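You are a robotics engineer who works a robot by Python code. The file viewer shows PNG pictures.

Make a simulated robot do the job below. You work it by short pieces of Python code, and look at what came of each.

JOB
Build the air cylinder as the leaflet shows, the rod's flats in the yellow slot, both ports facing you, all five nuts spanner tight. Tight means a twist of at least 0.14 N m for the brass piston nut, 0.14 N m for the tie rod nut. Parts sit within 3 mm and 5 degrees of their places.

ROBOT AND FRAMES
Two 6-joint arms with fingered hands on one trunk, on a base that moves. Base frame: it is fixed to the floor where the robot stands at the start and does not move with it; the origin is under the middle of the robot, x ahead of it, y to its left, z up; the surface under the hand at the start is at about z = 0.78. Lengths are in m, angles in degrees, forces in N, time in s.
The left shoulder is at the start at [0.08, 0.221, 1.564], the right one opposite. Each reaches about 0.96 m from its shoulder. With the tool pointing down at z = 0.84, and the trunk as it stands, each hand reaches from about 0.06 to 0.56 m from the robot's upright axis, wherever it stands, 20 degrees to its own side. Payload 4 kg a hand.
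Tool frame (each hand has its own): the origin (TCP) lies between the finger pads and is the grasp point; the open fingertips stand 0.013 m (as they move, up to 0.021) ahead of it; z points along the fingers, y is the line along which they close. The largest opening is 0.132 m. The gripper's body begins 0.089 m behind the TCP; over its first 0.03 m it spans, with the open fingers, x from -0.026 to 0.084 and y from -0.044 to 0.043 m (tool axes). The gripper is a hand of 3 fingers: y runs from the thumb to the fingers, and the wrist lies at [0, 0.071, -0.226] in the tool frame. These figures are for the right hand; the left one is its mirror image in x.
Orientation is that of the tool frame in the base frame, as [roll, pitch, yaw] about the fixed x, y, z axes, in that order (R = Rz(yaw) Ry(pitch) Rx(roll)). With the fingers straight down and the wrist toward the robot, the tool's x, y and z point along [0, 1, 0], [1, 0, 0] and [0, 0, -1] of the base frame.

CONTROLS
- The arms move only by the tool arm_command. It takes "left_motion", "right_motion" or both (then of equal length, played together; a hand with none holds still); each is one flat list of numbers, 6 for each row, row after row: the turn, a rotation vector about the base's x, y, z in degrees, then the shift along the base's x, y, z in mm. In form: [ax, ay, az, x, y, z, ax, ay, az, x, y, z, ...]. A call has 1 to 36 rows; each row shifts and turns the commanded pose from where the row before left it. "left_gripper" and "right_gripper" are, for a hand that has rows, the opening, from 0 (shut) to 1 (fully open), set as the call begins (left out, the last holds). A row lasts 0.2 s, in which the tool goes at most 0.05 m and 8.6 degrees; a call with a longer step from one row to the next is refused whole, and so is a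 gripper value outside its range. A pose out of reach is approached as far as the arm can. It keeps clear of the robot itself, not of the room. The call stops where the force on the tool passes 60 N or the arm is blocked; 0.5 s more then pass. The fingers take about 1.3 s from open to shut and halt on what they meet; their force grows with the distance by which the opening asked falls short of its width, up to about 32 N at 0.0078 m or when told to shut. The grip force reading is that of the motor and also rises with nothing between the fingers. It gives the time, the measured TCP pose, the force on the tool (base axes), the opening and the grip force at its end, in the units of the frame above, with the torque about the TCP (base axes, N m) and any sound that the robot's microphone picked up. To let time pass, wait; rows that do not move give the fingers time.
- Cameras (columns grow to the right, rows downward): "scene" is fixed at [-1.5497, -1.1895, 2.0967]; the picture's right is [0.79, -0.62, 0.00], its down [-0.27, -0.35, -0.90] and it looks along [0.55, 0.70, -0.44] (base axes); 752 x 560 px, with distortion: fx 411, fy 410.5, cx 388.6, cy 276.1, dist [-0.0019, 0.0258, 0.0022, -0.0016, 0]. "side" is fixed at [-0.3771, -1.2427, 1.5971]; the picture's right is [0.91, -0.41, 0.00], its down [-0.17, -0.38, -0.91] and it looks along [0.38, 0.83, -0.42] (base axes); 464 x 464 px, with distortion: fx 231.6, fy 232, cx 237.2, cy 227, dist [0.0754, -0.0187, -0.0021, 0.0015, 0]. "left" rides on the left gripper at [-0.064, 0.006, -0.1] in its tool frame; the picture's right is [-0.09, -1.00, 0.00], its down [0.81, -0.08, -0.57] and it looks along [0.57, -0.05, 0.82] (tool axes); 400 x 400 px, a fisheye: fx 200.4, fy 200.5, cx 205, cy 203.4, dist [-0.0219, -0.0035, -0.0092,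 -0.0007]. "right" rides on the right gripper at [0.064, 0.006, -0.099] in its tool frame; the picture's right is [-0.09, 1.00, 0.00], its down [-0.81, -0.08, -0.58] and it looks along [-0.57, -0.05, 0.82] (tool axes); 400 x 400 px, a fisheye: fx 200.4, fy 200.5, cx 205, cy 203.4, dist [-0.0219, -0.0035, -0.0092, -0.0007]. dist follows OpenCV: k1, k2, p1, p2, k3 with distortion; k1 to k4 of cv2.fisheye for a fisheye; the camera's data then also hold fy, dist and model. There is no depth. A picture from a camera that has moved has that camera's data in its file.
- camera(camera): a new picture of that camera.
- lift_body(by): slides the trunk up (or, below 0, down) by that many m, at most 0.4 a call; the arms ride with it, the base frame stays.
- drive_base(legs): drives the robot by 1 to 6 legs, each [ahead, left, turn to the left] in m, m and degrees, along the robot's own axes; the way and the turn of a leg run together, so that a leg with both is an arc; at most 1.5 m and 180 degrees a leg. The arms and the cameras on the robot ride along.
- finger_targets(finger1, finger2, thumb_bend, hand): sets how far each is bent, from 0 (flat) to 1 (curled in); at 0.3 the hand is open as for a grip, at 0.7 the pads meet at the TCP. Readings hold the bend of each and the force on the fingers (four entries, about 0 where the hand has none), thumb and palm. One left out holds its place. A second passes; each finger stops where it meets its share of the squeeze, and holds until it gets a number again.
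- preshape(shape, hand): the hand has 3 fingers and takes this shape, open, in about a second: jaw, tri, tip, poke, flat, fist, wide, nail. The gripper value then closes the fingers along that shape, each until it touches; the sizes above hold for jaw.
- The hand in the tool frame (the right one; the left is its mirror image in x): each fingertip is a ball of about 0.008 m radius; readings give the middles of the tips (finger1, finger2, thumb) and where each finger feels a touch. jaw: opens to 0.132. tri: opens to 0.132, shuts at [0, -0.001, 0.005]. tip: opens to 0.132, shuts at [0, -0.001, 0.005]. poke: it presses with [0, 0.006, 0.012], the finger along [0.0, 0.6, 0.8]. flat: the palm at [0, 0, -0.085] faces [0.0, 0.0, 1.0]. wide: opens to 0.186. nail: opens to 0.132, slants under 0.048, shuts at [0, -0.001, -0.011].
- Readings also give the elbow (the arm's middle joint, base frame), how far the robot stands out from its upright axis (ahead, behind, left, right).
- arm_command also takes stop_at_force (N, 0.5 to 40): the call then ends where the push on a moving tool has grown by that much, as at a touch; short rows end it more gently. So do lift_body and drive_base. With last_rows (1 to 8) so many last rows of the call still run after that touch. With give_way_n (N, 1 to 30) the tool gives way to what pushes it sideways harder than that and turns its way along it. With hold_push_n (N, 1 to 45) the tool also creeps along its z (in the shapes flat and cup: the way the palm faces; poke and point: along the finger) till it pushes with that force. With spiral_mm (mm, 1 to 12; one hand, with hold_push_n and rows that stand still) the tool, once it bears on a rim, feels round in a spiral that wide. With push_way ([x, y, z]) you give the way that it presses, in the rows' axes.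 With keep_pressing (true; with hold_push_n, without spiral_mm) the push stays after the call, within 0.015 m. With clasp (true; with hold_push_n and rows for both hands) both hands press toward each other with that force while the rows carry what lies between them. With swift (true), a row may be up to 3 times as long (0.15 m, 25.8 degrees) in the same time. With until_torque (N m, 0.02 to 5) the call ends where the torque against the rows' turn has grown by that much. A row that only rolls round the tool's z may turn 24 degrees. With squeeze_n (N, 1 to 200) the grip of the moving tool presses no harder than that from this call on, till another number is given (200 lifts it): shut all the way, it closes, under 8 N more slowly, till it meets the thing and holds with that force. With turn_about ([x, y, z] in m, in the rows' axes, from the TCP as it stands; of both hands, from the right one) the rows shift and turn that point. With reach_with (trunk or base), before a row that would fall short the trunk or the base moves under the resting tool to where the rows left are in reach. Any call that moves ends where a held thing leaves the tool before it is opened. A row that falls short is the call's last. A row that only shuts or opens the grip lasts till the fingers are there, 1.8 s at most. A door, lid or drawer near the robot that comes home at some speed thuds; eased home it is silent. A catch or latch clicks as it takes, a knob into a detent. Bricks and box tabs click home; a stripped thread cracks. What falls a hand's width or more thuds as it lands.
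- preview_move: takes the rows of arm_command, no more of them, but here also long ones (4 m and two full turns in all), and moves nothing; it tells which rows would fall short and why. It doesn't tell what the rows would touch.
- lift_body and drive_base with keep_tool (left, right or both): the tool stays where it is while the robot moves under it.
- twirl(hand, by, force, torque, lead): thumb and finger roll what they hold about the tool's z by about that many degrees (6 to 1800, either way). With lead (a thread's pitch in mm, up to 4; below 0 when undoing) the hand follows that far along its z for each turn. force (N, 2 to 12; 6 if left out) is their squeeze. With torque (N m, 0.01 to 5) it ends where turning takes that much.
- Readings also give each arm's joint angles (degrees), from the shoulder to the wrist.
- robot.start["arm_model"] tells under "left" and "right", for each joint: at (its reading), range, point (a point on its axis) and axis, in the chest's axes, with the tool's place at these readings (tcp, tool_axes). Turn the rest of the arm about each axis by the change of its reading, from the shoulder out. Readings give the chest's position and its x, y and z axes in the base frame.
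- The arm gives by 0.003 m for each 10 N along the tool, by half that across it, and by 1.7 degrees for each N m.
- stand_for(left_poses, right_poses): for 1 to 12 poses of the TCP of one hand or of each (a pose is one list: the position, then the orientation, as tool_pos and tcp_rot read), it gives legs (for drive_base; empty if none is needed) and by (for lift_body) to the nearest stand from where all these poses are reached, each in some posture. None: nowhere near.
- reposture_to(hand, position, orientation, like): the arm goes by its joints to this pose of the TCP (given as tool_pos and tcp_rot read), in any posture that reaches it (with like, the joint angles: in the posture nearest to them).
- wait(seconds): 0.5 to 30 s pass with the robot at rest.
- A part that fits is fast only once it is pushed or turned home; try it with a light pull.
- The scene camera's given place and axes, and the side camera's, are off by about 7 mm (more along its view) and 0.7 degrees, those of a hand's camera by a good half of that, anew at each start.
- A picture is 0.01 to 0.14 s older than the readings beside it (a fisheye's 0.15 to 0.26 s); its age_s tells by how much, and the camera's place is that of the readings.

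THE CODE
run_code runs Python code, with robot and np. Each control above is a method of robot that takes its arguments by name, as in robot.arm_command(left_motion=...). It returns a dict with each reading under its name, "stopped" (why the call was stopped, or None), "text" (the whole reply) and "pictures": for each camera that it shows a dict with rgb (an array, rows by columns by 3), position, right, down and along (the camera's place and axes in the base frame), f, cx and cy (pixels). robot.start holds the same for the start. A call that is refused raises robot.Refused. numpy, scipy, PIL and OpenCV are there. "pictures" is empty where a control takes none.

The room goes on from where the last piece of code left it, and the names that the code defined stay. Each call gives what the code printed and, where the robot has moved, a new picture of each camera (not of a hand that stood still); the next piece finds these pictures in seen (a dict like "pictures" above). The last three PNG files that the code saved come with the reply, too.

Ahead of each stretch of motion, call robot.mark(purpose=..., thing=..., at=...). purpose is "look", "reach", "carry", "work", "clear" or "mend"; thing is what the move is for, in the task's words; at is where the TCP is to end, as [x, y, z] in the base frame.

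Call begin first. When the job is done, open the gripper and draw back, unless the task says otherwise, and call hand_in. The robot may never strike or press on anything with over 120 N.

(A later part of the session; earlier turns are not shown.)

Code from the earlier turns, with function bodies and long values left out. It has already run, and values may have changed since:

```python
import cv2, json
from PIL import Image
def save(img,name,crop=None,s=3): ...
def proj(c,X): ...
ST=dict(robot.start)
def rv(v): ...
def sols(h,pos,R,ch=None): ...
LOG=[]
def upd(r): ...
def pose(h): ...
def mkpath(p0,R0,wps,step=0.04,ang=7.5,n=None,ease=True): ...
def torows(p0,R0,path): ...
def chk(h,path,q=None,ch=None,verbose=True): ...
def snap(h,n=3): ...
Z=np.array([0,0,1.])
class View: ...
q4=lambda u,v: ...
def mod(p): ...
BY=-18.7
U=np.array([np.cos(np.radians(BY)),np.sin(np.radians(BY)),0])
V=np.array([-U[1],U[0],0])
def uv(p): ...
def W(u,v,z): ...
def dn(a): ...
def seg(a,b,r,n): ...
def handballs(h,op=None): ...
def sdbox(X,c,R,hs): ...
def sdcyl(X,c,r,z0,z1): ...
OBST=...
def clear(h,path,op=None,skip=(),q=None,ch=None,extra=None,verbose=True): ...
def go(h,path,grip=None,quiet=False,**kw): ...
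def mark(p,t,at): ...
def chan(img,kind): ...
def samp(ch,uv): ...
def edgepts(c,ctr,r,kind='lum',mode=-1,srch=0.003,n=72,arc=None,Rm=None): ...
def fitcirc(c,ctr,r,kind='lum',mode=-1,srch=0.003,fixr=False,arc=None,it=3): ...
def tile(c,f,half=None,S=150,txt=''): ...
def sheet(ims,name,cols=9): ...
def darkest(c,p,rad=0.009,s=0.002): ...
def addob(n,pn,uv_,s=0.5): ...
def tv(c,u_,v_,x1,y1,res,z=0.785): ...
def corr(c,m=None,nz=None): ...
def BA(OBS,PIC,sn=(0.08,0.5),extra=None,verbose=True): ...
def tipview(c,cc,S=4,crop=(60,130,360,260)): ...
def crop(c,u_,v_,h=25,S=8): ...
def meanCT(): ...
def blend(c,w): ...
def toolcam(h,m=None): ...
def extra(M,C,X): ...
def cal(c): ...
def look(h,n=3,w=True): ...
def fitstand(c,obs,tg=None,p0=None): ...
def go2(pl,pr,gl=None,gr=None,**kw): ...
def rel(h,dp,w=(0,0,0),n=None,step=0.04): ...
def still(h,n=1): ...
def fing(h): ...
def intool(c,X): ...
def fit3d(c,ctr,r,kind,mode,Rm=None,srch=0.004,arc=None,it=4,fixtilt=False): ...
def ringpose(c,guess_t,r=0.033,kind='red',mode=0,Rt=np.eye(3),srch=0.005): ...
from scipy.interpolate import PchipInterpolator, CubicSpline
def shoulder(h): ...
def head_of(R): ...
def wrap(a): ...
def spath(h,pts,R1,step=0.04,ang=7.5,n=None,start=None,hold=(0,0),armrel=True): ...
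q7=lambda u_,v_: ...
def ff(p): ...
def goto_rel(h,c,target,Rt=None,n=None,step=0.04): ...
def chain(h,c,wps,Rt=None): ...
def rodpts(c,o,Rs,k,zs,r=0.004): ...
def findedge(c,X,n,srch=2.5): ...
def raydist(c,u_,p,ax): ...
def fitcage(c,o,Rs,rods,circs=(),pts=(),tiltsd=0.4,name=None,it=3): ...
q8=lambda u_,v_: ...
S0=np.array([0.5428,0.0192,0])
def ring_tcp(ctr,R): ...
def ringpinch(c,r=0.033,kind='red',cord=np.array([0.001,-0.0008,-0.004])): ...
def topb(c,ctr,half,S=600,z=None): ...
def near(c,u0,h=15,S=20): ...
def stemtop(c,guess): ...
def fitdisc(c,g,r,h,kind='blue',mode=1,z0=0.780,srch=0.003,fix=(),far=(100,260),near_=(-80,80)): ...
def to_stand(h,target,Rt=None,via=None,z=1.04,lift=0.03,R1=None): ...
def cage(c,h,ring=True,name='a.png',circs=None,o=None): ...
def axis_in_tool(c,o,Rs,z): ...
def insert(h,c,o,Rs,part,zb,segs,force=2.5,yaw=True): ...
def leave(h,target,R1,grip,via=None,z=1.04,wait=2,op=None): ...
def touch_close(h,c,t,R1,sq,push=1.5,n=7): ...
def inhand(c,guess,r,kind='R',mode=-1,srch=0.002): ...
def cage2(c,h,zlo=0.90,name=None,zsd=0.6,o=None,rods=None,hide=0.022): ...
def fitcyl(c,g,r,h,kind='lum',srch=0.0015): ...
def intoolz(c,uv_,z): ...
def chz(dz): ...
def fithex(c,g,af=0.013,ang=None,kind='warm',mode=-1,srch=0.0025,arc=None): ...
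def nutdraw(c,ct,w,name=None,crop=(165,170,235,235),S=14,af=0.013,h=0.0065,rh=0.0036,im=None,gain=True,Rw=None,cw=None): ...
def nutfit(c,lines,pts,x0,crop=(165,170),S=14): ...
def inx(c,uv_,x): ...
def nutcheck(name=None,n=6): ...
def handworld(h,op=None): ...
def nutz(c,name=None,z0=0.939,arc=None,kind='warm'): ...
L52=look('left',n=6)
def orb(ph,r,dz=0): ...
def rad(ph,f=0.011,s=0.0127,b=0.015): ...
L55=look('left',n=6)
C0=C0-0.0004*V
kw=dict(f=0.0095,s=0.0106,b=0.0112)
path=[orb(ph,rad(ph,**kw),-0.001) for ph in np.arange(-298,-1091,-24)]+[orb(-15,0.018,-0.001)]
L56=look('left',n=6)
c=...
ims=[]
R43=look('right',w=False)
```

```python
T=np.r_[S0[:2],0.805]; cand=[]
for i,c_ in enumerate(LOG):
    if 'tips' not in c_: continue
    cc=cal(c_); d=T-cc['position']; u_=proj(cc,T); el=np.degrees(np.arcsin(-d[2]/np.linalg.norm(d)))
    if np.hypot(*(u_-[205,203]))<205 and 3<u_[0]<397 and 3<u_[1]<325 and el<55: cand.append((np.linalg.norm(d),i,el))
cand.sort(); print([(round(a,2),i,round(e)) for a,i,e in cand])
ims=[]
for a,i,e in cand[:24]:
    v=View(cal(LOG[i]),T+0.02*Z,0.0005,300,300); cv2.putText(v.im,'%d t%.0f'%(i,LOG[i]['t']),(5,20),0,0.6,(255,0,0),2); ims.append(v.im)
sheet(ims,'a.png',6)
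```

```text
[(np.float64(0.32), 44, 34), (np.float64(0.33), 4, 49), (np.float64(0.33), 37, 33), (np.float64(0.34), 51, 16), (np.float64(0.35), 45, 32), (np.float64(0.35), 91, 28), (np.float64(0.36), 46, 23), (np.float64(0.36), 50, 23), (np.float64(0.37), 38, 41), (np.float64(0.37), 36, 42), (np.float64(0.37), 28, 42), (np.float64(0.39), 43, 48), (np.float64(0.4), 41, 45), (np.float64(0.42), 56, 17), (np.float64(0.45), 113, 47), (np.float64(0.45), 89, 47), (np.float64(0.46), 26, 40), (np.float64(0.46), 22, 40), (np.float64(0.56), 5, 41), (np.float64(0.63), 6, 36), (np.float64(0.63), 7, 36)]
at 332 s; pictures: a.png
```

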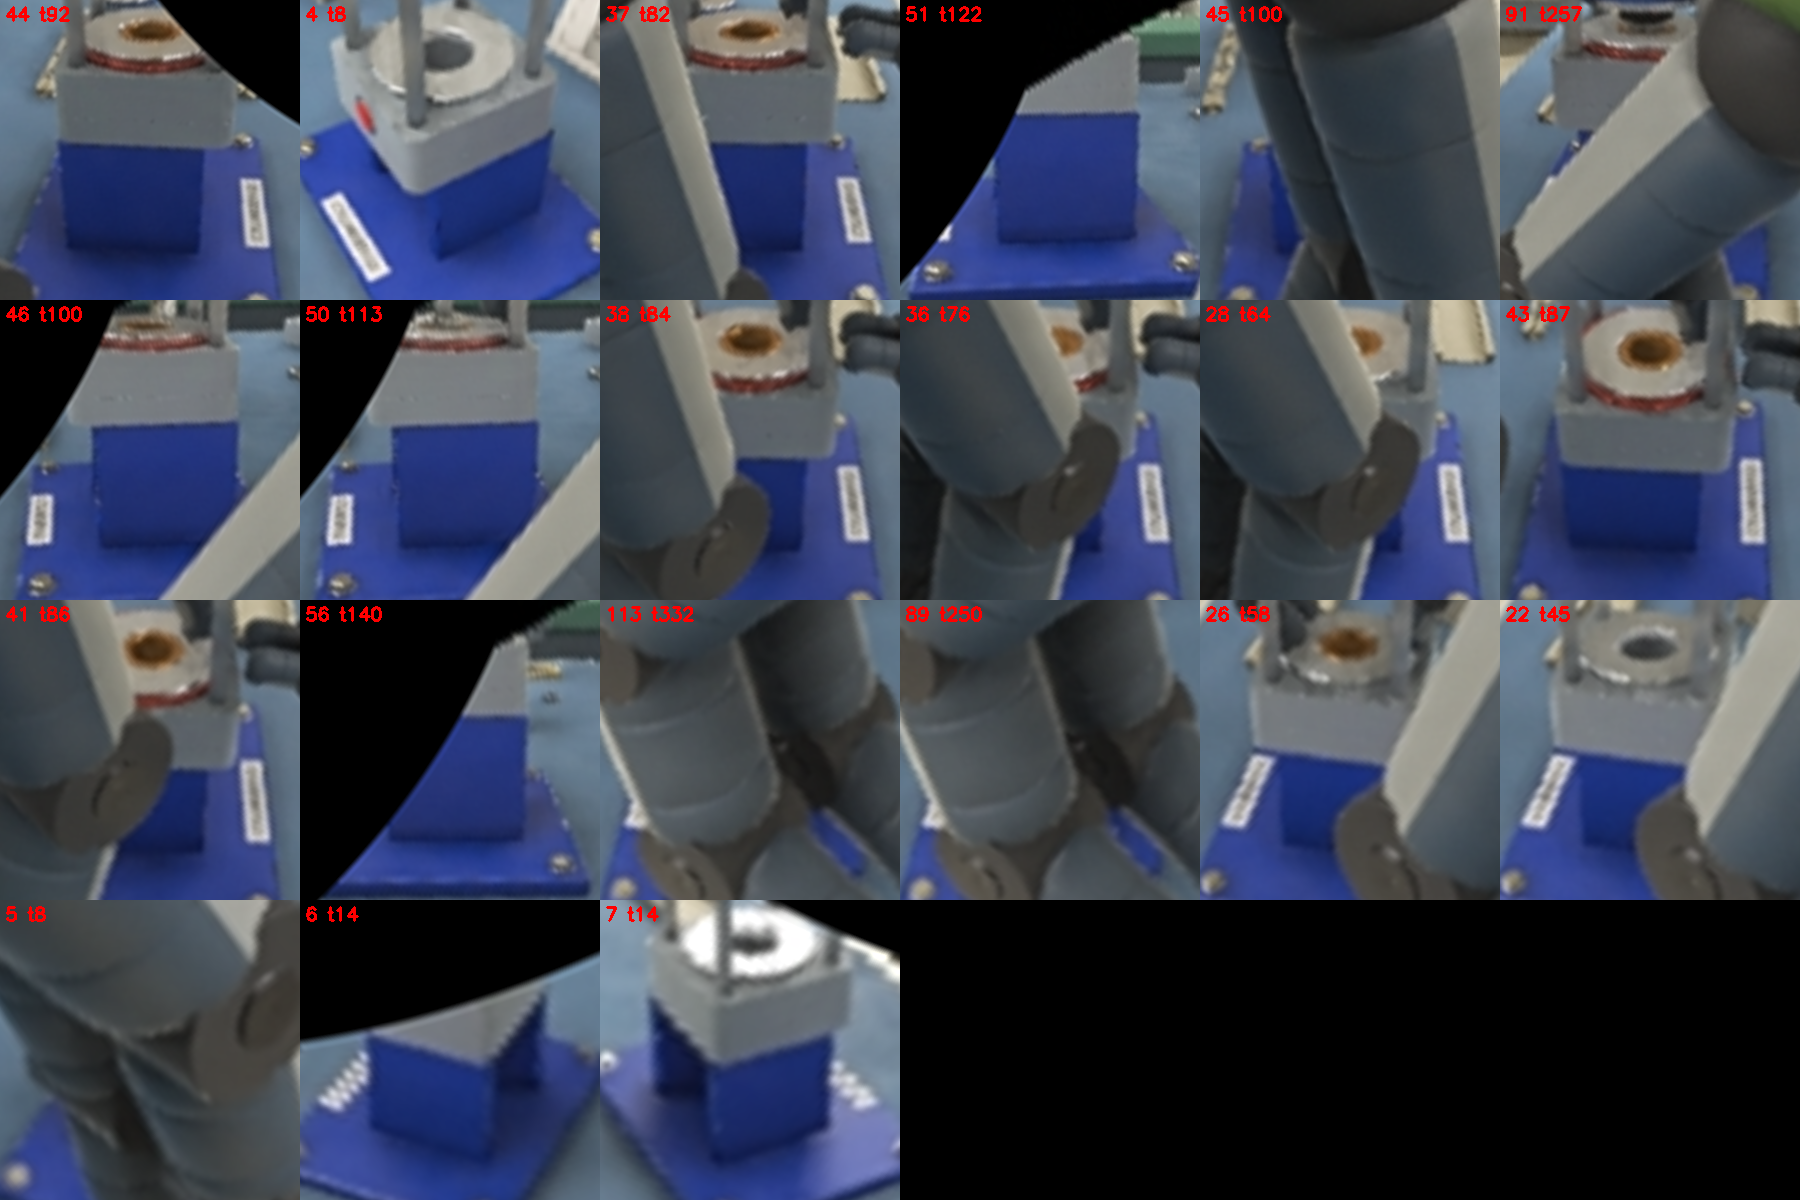

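```python
r=go('left',[orb(-8,0.0155,-0.002),orb(-3,0.0135,-0.002),orb(0,0.012,-0.002)]); fing('left')
L57=look('left',n=6); c=L57; print(uv(ST['left_mean force']),uv(pose('left')[0]-C0))
f=fit3d(c,np.r_[S0[:2],0.927]+0.002*U,0.031,'lum',2,srch=0.004); print(uv(f['c']),np.round(np.degrees(uv(f['R'][:,2])[:2]),1),f['rms'],f['n'])
v=View(c,np.r_[S0[:2],0.915],0.00012,900,900,up=(0,0,1)); v.circ(np.r_[S0[:2],0.884],0.035); v.circ(np.r_[S0[:2],0.927],0.031,(255,0,0)); v.save('a.png')
```

```text
t=333.5 stopped=None
 left pos=[0.5023, 0.0349, 0.9413] rot=[-179.7, 0.4, -109.2] F=[1.2, -1.6, 2.2] M=[-0.02, -0.04, -0.03] open=0.0925 grip=0.1 q=[-68.2, -21.2, 0.0, 116.6, -37.6, -80.3, -111.0]
 tips [[-0.0122, 0.0539, 0.0057], [0.0117, 0.0546, 0.0054], [-0.0002, -0.0571, 0.0038]] ff [0.0, 0.0, 0.0, 0.1, 2.6, 0.0] bend [0.42, 0.42, 0.42] {'left_touch': [None, None, [-0.0018, -0.0494, 0.0055]], 'the left tool went since the first touch': [-0.0005, 0.0017, -0.0056]}
[ 2.3229 -1.0613  0.99  ] [ 0.0122  0.0007 -0.0024]
[0.508  0.1937 0.9262] [-0.8 -0.4] 0.12289698153547524 70
at 334 s; pictures: scene, left, side, a.png
```

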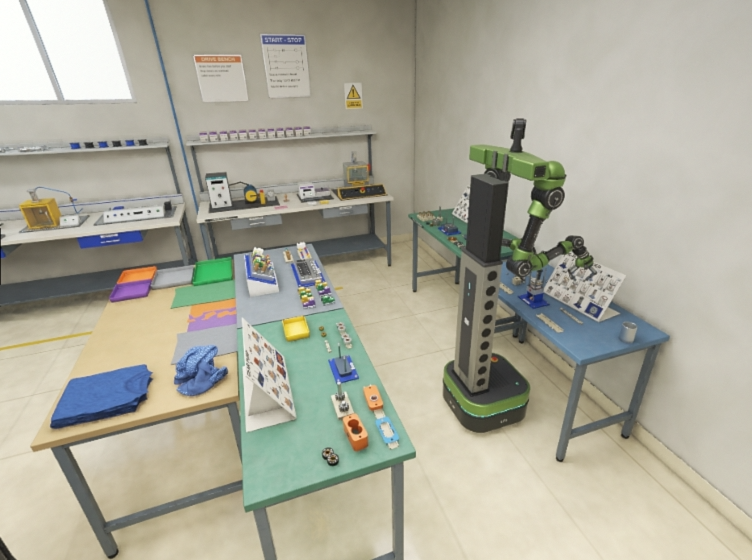

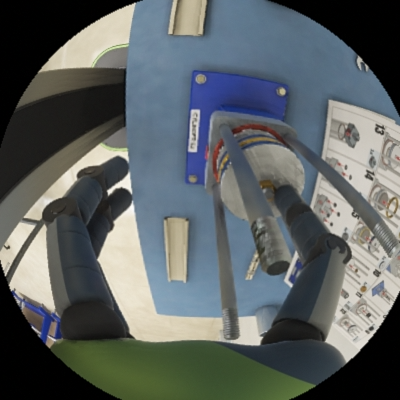

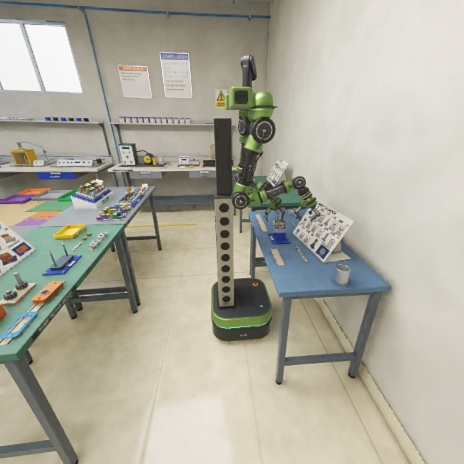

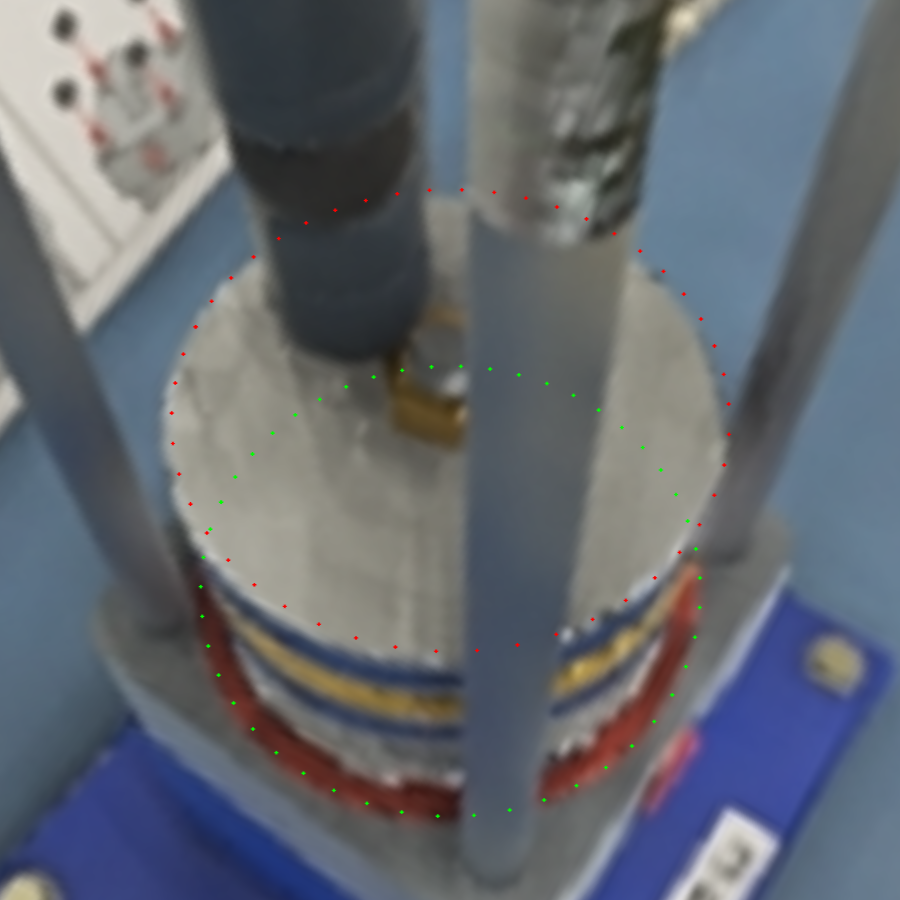

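```python
kw=dict(f=0.0098,s=0.0104,b=0.0098)
path=[orb(ph,rad(ph,**kw),-0.0018) for ph in np.linspace(-25,-1060,35)]+[orb(10,0.0185,-0.0015)]
r=go('left',path); fing('left')
L58=look('left',n=6); c=L58; print(uv(ST['left_mean force']))
o,X,an=nutz(c,'a.png',z0=0.935)
```

```text
t=341.8 stopped=None
 left pos=[0.499, 0.0424, 0.9447] rot=[-179.8, 0.4, -108.7] F=[-21.6, 14.8, 9.1] M=[-0.04, -0.21, 0.18] open=0.0821 grip=0.1 q=[-67.3, -21.7, 0.0, 117.5, -37.1, -80.5, -111.8]
 tips [[-0.0122, 0.0539, 0.0057], [0.0117, 0.0546, 0.0054], [0.0, -0.04, 0.0051]] ff [0.0, 0.0, 0.1, 0.2, 27.1, 0.0] bend [0.42, 0.42, 0.52] {'left_touch': [None, None, [0.0055, -0.0459, 0.0104]], 'the left tool went since the first touch': [-0.0005, 0.0017, -0.0056]}
[-33.0785   9.0525  10.46  ]
piston [0.5106 0.1927 0.9249] 40 nut top over piston 8.6 mm side 2.6 af 14.7 flat heading 3.5 0.2
at 343 s; pictures: scene, left, side, a.png
```

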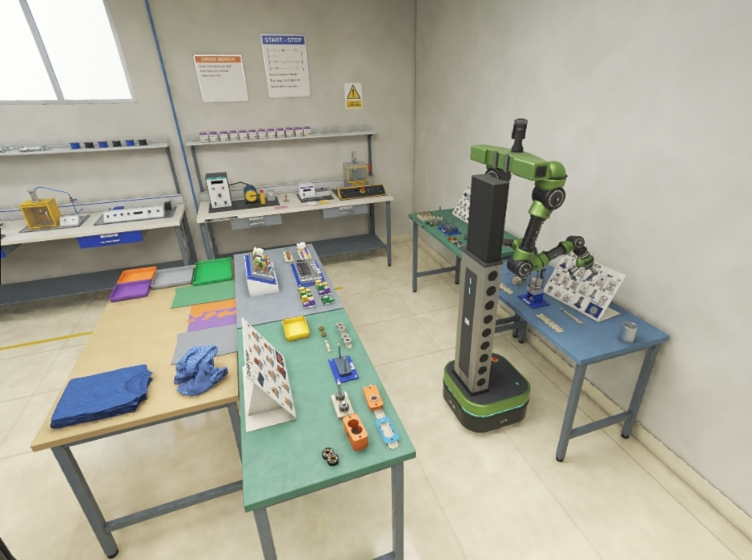

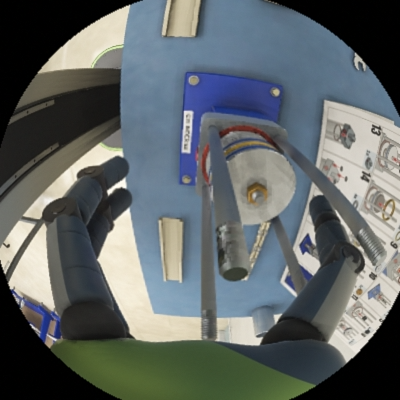

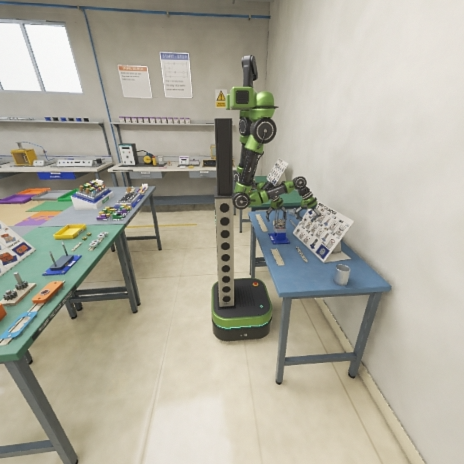

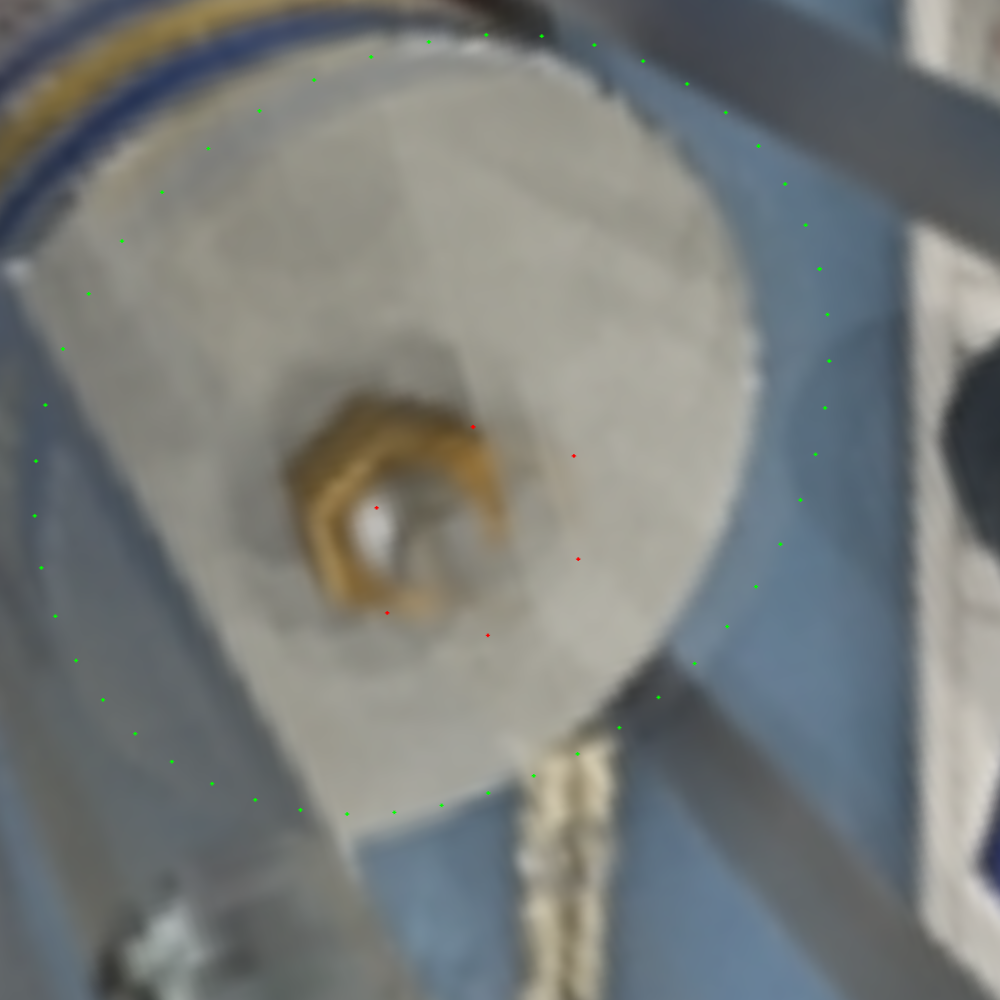

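```python
L59=look('left',n=6,w=False); c=L59
print({k:ST[k] for k in ST if k.startswith('left_')})
o,X,an=nutz(c,'a.png',z0=0.935)
f=fit3d(c,o,0.031,'lum',2,srch=0.003); print(uv(f['c']),np.round(np.degrees(uv(f['R'][:,2])[:2]),1),f['rms'],f['n'])
v=View(c,np.r_[S0[:2],0.915],0.00012,900,900,up=(0,0,1)); v.circ(np.r_[S0[:2],0.884],0.035); v.circ(np.r_[S0[:2],0.927],0.031,(255,0,0)); v.save('b.png')
```

```text
{'left_tool_pos': [0.499, 0.0459, 0.9451], 'left_tcp_rot': [180.0, 0.8, -108.7], 'left_force': [-24.4, 23.9, 10.1], 'left_moment': [0.02, -0.22, 0.55], 'left_opening': 0.0826, 'left_finger_force': 0.0, 'left_shape': 'nail', 'left_bend': [0.42, 0.42, 0.47], 'left_finger forces': [0.0, 0.1, 0.0, 0.1, 34.7, 0.0], 'left_fingertips': [[-0.0122, 0.0539, 0.0057], [0.0117, 0.0546, 0.0054], [0.0001, -0.0448, 0.0049]], 'left_joint angles': [-67.3, -21.9, 0.0, 117.6, -37.1, -80.8, -111.8], 'left_elbow': [0.4108, 0.4078, 1.1721], 'left_mean force': [-28.43, 19.18, 10.46], 'left_touch': [None, None, [0.0057, -0.0511, 0.0099]]}
piston [0.5037 0.1932 0.9257] 81 nut top over piston 7.9 mm side 0.4 af 13.4 flat heading 10.2 0.14
[0.5038 0.1937 0.9266] [2.4 1. ] 0.1270203193841704 79
at 343 s; pictures: a.png, b.png
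```

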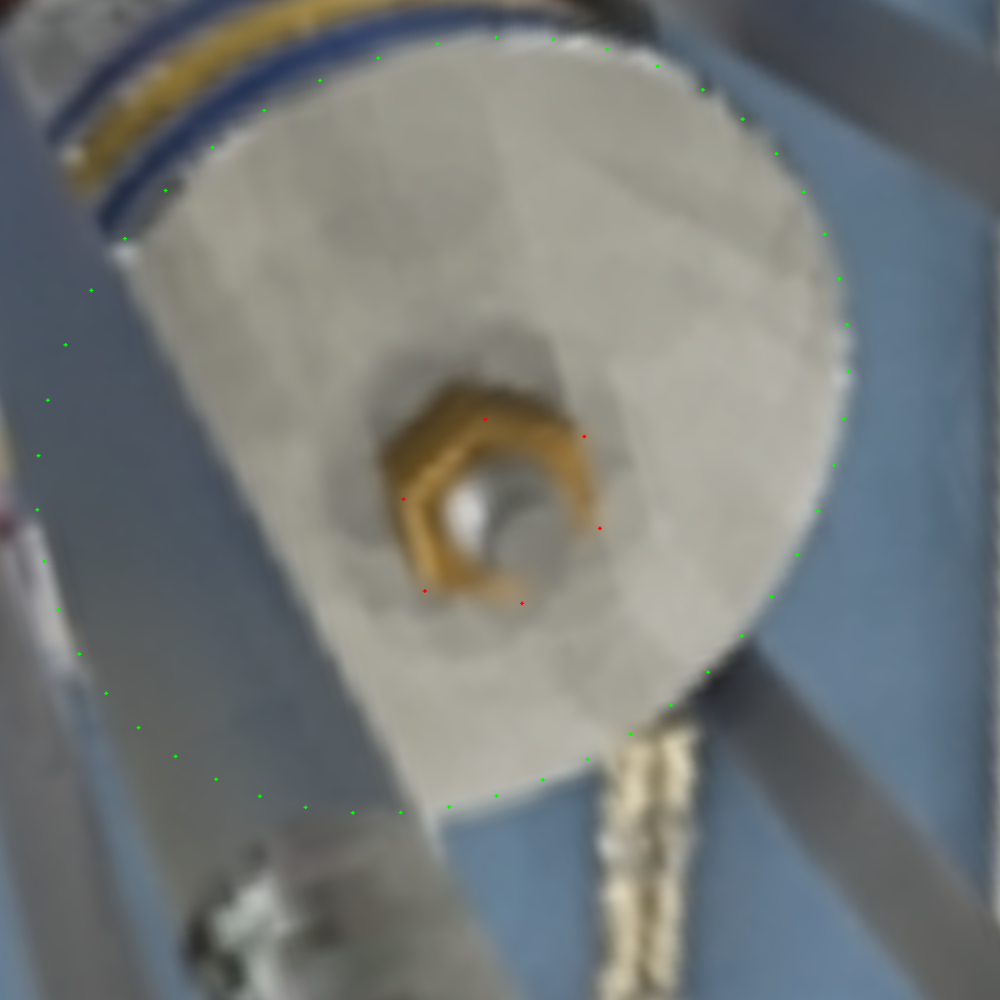

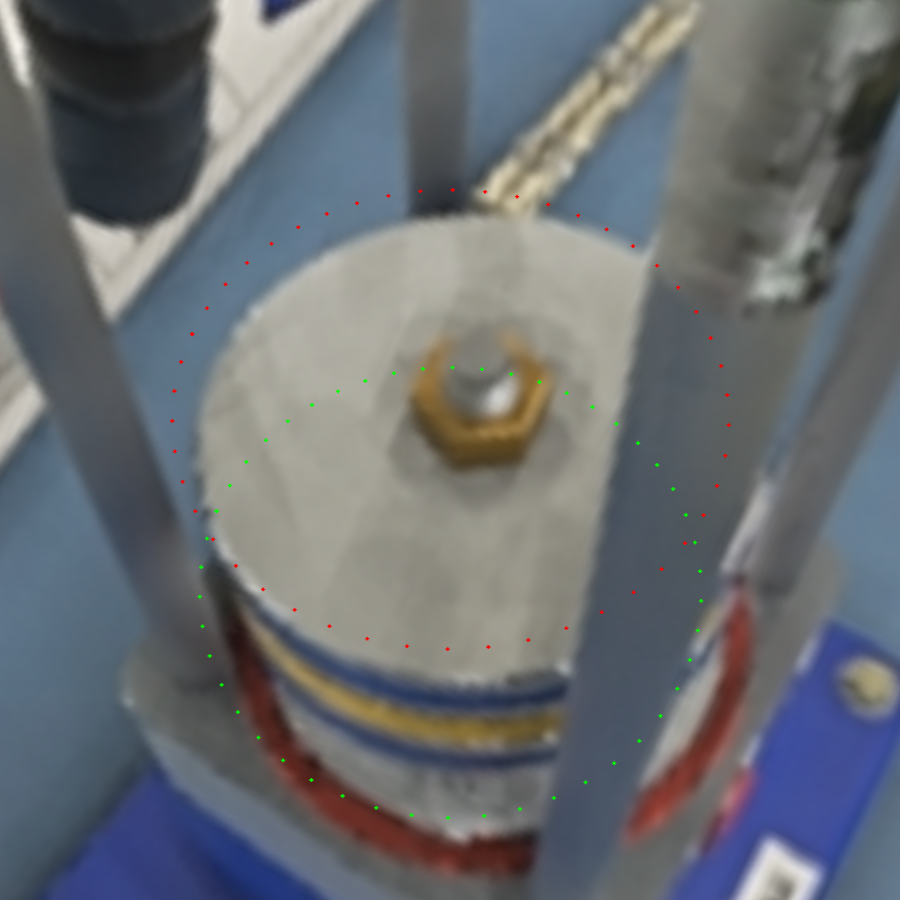

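```python
L60=look('left',n=8); c=L60
print({k:ST[k] for k in ST if k.startswith('left_')})
o,X,an=nutz(c,'a.png',z0=0.934)
f=fit3d(c,o,0.031,'lum',2,srch=0.003); print(uv(f['c']),np.round(np.degrees(uv(f['R'][:,2])[:2]),1),f['rms'],f['n'])
v=View(c,np.r_[S0[:2],0.915],0.00012,900,900,up=(0,0,1)); v.circ(np.r_[S0[:2],0.884],0.035); v.circ(np.r_[S0[:2],0.927],0.031,(255,0,0)); v.save('b.png')
```

```text
{'left_tool_pos': [0.5074, 0.036, 0.9424], 'left_tcp_rot': [-180.0, 0.1, -109.3], 'left_force': [0.6, -0.5, 0.0], 'left_moment': [0.03, 0.0, -0.02], 'left_opening': 0.0922, 'left_finger_force': 0.0, 'left_shape': 'nail', 'left_bend': [0.42, 0.42, 0.42], 'left_finger forces': [0.0, 0.0, 0.0, 0.1, 0.1, 0.1], 'left_fingertips': [[-0.0122, 0.0539, 0.0057], [0.0117, 0.0546, 0.0054], [0.0005, -0.0554, 0.0046]], 'left_joint angles': [-66.3, -21.3, 0.0, 117.0, -36.9, -79.4, -112.5], 'left_elbow': [0.4099, 0.4014, 1.174], 'left_mean force': [0.22, -0.01, 0.02], 'left_touch': [None, None, [0.0057, -0.0511, 0.0099]]}
piston [0.5125 0.1908 0.9258] 78 nut top over piston 7.1 mm side 0.0 af 13.5 flat heading 9.6 0.13
[0.5123 0.1911 0.9266] [ 1.3 -0.7] 0.18693507866993433 78
at 344 s; pictures: scene, left, side, a.png, b.png
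```

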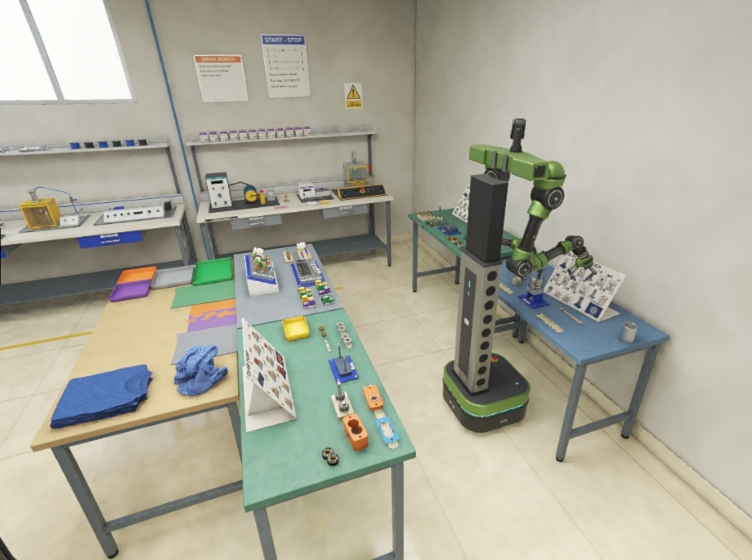

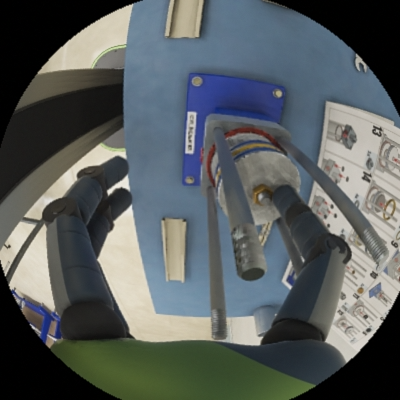

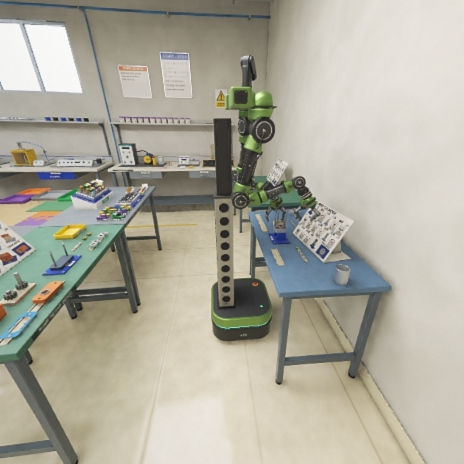

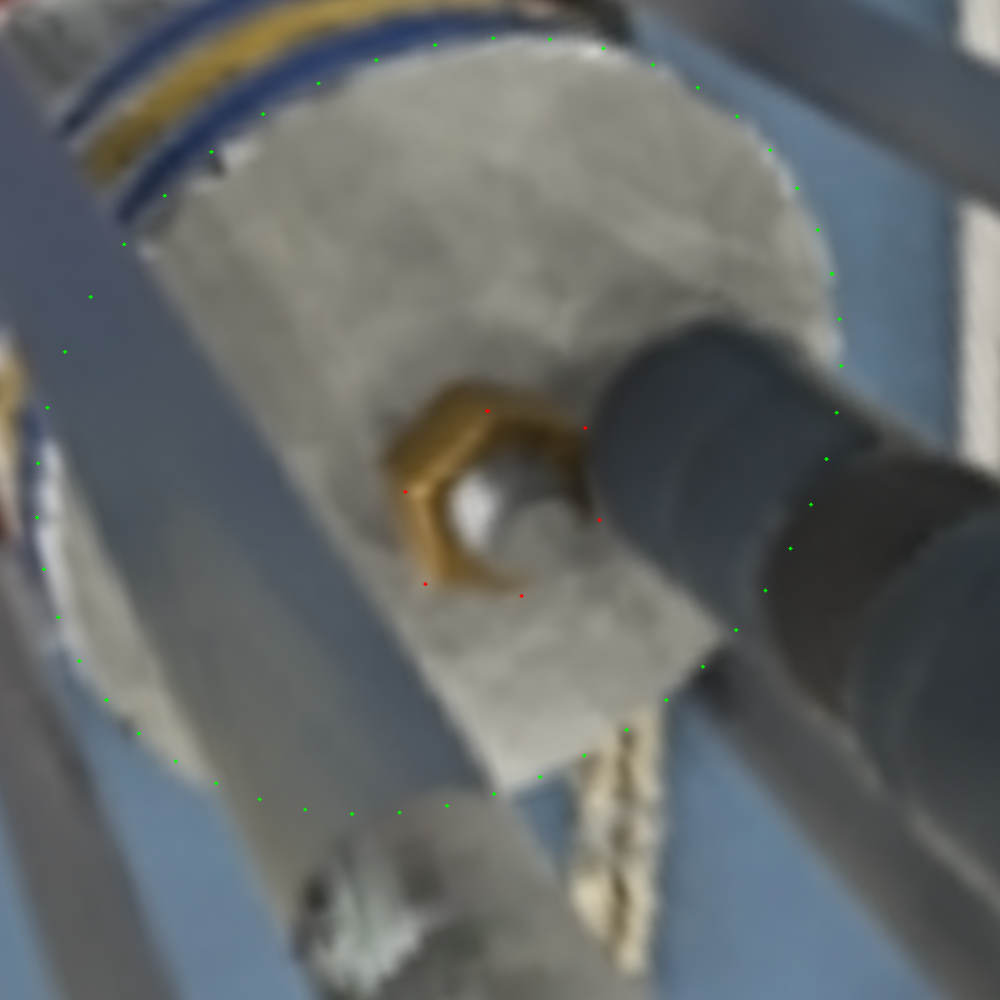

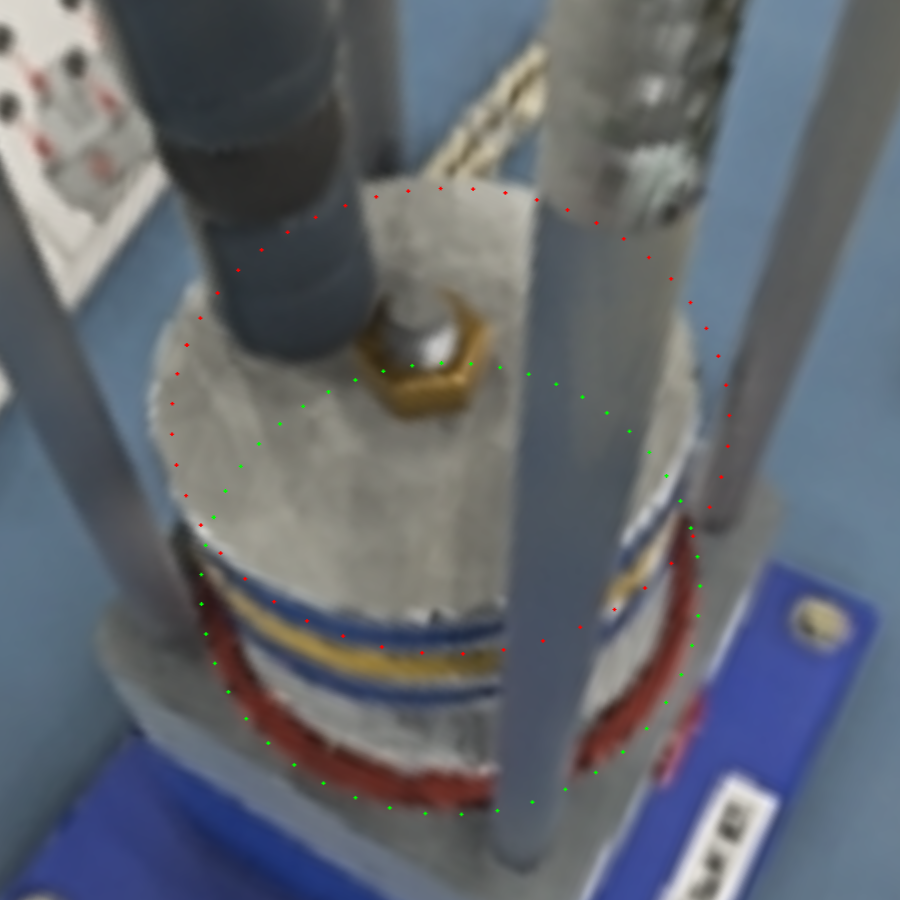

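```python
def stroke(first=80):
    P=[]
    if first>40: P+=[orb(76,0.0165,0.008),orb(76,0.0165,-0.002)]
    P+=[orb(ph,0.0098+0.0012*np.sin(np.radians(ph))**2,-0.002) for ph in np.arange(min(first,66),-80,-24)]
    return P+[orb(-78,0.0155,-0.001),orb(-70,0.014,0.009)]
path=[orb(8,0.014,-0.002)]+stroke(-6)+stroke()+[orb(-5,0.019,0.009)]
mark('work','brass piston nut',path[-1][0])
r=go('left',path); fing('left')
L61=look('left',n=8); c=L61; print(uv(ST['left_mean force']))
o,X,an=nutz(c,'a.png',z0=0.934)
```

```text
t=348.0 stopped=None
 left pos=[0.5076, 0.0304, 0.9532] rot=[-179.9, 0.1, -109.2] F=[0.1, 0.5, 0.2] M=[0.01, 0.01, -0.01] open=0.0913 grip=0.1 q=[-66.5, -20.4, 0.0, 118.0, -36.8, -81.0, -113.5]
 tips [[-0.0122, 0.0539, 0.0057], [0.0117, 0.0546, 0.0054], [-0.0003, -0.055, 0.0043]] ff [0.0, 0.1, 0.0, 0.1, 0.1, 0.1] bend [0.42, 0.42, 0.43] {'left_touch': [None, None, [0.0057, -0.0511, 0.0099]], 'the left tool went since the first touch': [-0.0005, 0.0017, -0.0056]}
[0.3873 0.3528 0.02  ]
piston [0.5076 0.1918 0.9278] 72 nut top over piston 6.9 mm side 0.4 af 13.3 flat heading 10.3 0.13
at 348 s; pictures: scene, left, side, a.png
```

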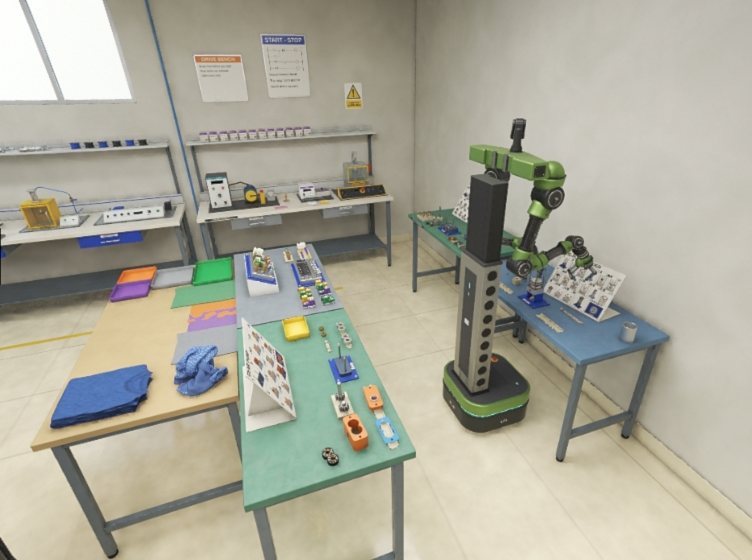

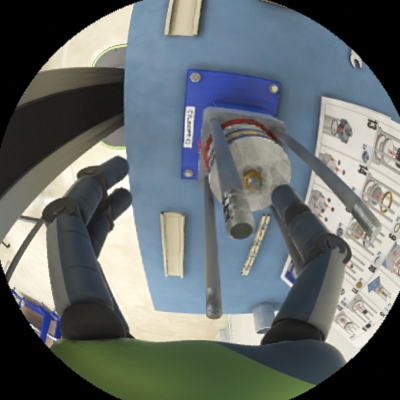

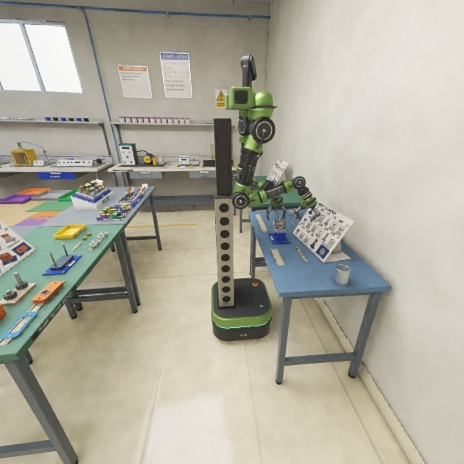

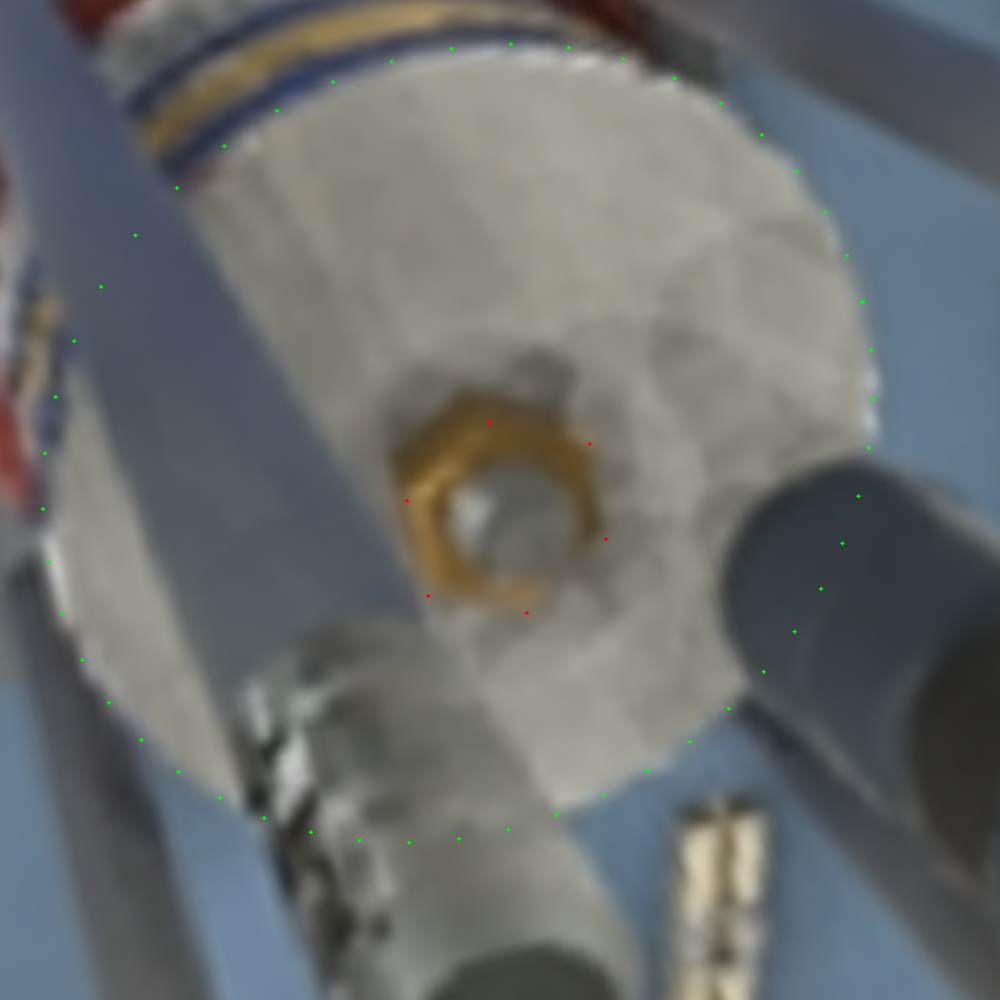

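```python
SP=W(0.6972,0.433,0.78)
for a in (182.8,2.8):
    for z in (0.78,0.83,0.90):
        for dz in (0,0.05):
            print('left',a,z,dz,[np.round(q).astype(int).tolist() for q in sols('left',np.r_[SP[:2],z],dn(a),chz(dz))])
for z in (0.78,0.85):
    s=sols('right',np.r_[SP[:2],z],dn(182.8)); print('right',[np.round(q).astype(int).tolist() for q in s])
    if s: clear('right',[(np.r_[SP[:2],z],dn(182.8))],q=s[0],op=0.02,skip=('other',))
for ph in (60,75,90,105,120):
    t=np.r_[S0[:2],0.927]+0.072*(np.cos(np.radians(ph))*U+np.sin(np.radians(ph))*V)
    print(ph,[np.round(q).astype(int).tolist() for q in sols('left',t,dn(ph+90))])
print(uv(shoulder('left')),uv(shoulder('right')))
```

```text
left 182.8 0.78 0 []
left 182.8 0.78 0.05 []
left 182.8 0.83 0 []
left 182.8 0.83 0.05 []
left 182.8 0.9 0 []
left 182.8 0.9 0.05 []
left 2.8 0.78 0 [[2, 27, 0, 31, 0, -98, 0]]
left 2.8 0.78 0.05 []
left 2.8 0.83 0 [[2, 19, 0, 54, 0, -113, 1]]
left 2.8 0.83 0.05 [[2, 27, 0, 31, 0, -98, 0]]
left 2.8 0.9 0 []
left 2.8 0.9 0.05 []
right []
right []
60 []
75 [[-40, -26, 0, 117, -19, -56, -149], [-40, -26, 0, 117, 161, 56, 31]]
90 [[-47, -27, 0, 118, -31, -65, -126], [-47, -27, 0, 118, 149, 65, 54]]
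105 [[-54, -26, 0, 117, -38, -78, -107], [-54, -26, 0, 117, 142, 78, 73]]
120 [[-60, -23, 0, 116, -40, -92, -91], [-60, -23, 0, 116, 140, 92, 89]]
[0.2951 0.419  1.5359] [ 0.295  -0.023   1.5358]
at 348 s; pictures: none, as the robot has not moved
```

```python
OBST.pop('other',None)
p,R=pose('left'); up=mkpath(p,R,[(np.r_[p[:2],1.04],R,0.03)]); u1=uv(p)
t=W(0.697,0.438,0.815)
rest=spath('left',[W(u1[0]+0.01,0.285,1.035),W(0.58,0.40,0.92),W(0.665,0.435,0.845),t],dn(2.8),start=up[-1],ang=8.2,hold=(0.03,0))
res,q=clear('left',rest,op=0.05,q=chk('left',up)[0])
print([round(head_of(R_)[0]-BY) for p_,R_ in rest])
print(robot.preview_move(left_motion=torows(p,R,up+rest))['text'][:200])
```

```text
left rows 3 worst 0.0 maxjump 4 end [ -66  -18    0  131  -36  -93 -123]
left 24 rows; ikerr 23.3 jump 11 margin 0 [   3   20    0   48    0 -109    0] {'table': (0.017, 23), 'cage': (0.007, 0), 'rod': (0.041, 20)}
[181, 189, 197, -155, -148, -140, -132, -124, -116, -108, -100, -92, -84, -76, -68, -61, -53, -45, -37, -29, -21, -13, -5, 3]
left hand would fall short: row 14, 15, 16, 17, 18, 19, 20, 21, 22, 23, 24, 25, 27 (row 14: joint 5 at its end (1 is at the shoulder); short by 0.006 m and 4.0 degrees; another posture of the arm reac
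at 348 s; pictures: scene, side
```

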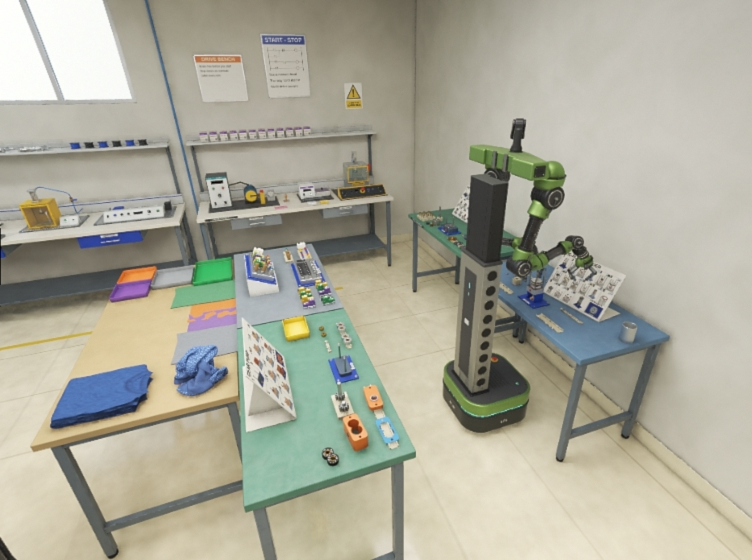

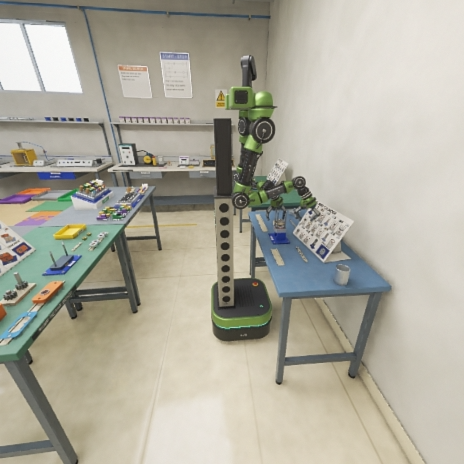

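```python
def hpath(start,keys,step=0.042,ang=8.0):
    "keys: (pos, bench heading unwrapped[, tilt rotvec in tool]); start: (pos, heading[, tilt]); smooth through all"
    K=[start]+list(keys); P=np.array([uv(k[0]) for k in K]); A=np.array([k[1] for k in K],float); T=np.array([k[2] if len(k)>2 else (0,0,0) for k in K],float)
    cost=lambda P,A,T:np.maximum(np.linalg.norm(np.diff(P,axis=0),axis=1)/step,np.hypot(np.diff(A),np.linalg.norm(np.diff(T,axis=0),axis=1))/ang)
    s=np.r_[0,np.cumsum(cost(P,A,T))]; ss=np.linspace(0,s[-1],500); Y=PchipInterpolator(s,np.c_[P,A,T])(ss)
    cc=np.r_[0,np.cumsum(cost(Y[:,:3],Y[:,3],Y[:,4:])+1e-9)]; n=int(np.ceil(cc[-1]*1.02)); out=[]
    for j in range(1,n+1):
        y=np.array([np.interp(j/n*cc[-1],cc,Y[:,i]) for i in range(7)]); out.append((W(*y[:3]),dn(y[3])@rv(y[4:])))
    return out
def hnow(h,near):
    a=head_of(pose(h)[1])[0]-BY; return near+wrap(a-near)
for a in (-110,-90,-60,-30,0):
    print(a,[(z,int(s[0][5])) for z in (0.82,0.85,0.88,0.92,0.96) for s in [sols('left',W(0.68,0.44,z),dn(a))] if s])
a0=hnow('left',-180)
rest=hpath((up[-1][0],a0),[(W(u1[0]+0.012,0.285,1.035),-168),(W(0.58,0.40,0.93),-130),(W(0.67,0.437,0.85),-85),(W(0.695,0.438,0.822),-35),(t,2.8)])
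res,q=clear('left',rest,op=0.05,q=chk('left',up)[0])
print(robot.preview_move(left_motion=torows(p,R,up+rest))['text'][:200])
```

```text
-110 [(0.82, -71), (0.85, -75), (0.88, -79), (0.92, -84), (0.96, -89)]
-90 [(0.82, -83), (0.85, -88), (0.88, -92), (0.92, -97), (0.96, -102)]
-60 [(0.82, -98), (0.85, -103), (0.88, -108), (0.92, -114)]
-30 [(0.82, -108), (0.85, -114)]
0 [(0.82, -111)]
left rows 3 worst 0.0 maxjump 4 end [ -66  -18    0  131  -36  -93 -123]
left 25 rows; ikerr 0.0 jump 9 margin 6 [   3   20    0   48    0 -109    0] {'table': (0.017, 24), 'leaflet': (0.038, 17), 'cage': (0.007, 0), 'rod': (0.058, 10)}
every row is in reach
left fingertips at the last pose, as now bent (base frame): [[0.85, 0.165, 0.81], [0.856, 0.188, 0.81], [0.748, 0.207, 0.811]]
at 348 s; pictures: scene, side
```

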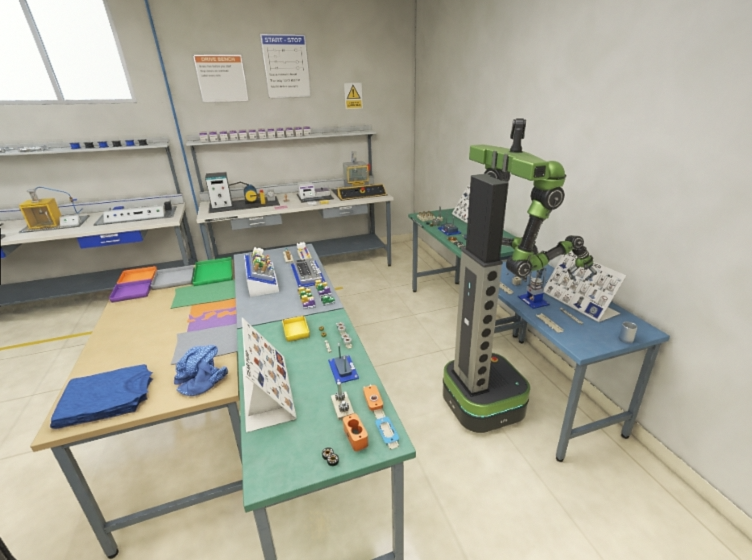

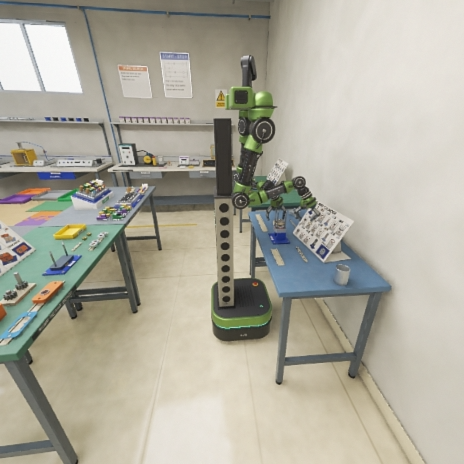

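```python
mark('reach','spanner',np.r_[t[:2],0.78])
r=go('left',up+rest,grip=0.026/0.132); fing('left')
L62=look('left',n=6); c=L62
im,res=topb(c,W(0.697,0.435,0.785),0.10,1000); Image.fromarray(im).save('a.png'); save(c['rgb'],'b.png',(100,20,300,340),3)
```

```text
t=354.6 stopped=None
 left pos=[0.8017, 0.193, 0.8147] rot=[-180.0, -0.1, 73.9] F=[0.4, -0.1, 0.1] M=[0.01, 0.03, 0.03] open=0.0273 grip=0.0 q=[2.7, 19.1, 0.0, 51.0, -0.2, -110.0, 0.0]
 tips [[-0.0119, 0.0207, -0.0111], [0.0118, 0.0212, -0.0109], [-0.0005, -0.0221, -0.0125]] ff [0.0, 0.1, 0.0, 0.0, 0.1, 0.1] bend [0.67, 0.67, 0.48] {'left_touch': [None, None, [0.0057, -0.0511, 0.0099]], 'the left tool went since the first touch': [-0.0005, 0.0017, -0.0056]}
at 355 s; pictures: scene, left, side, a.png, b.png
```

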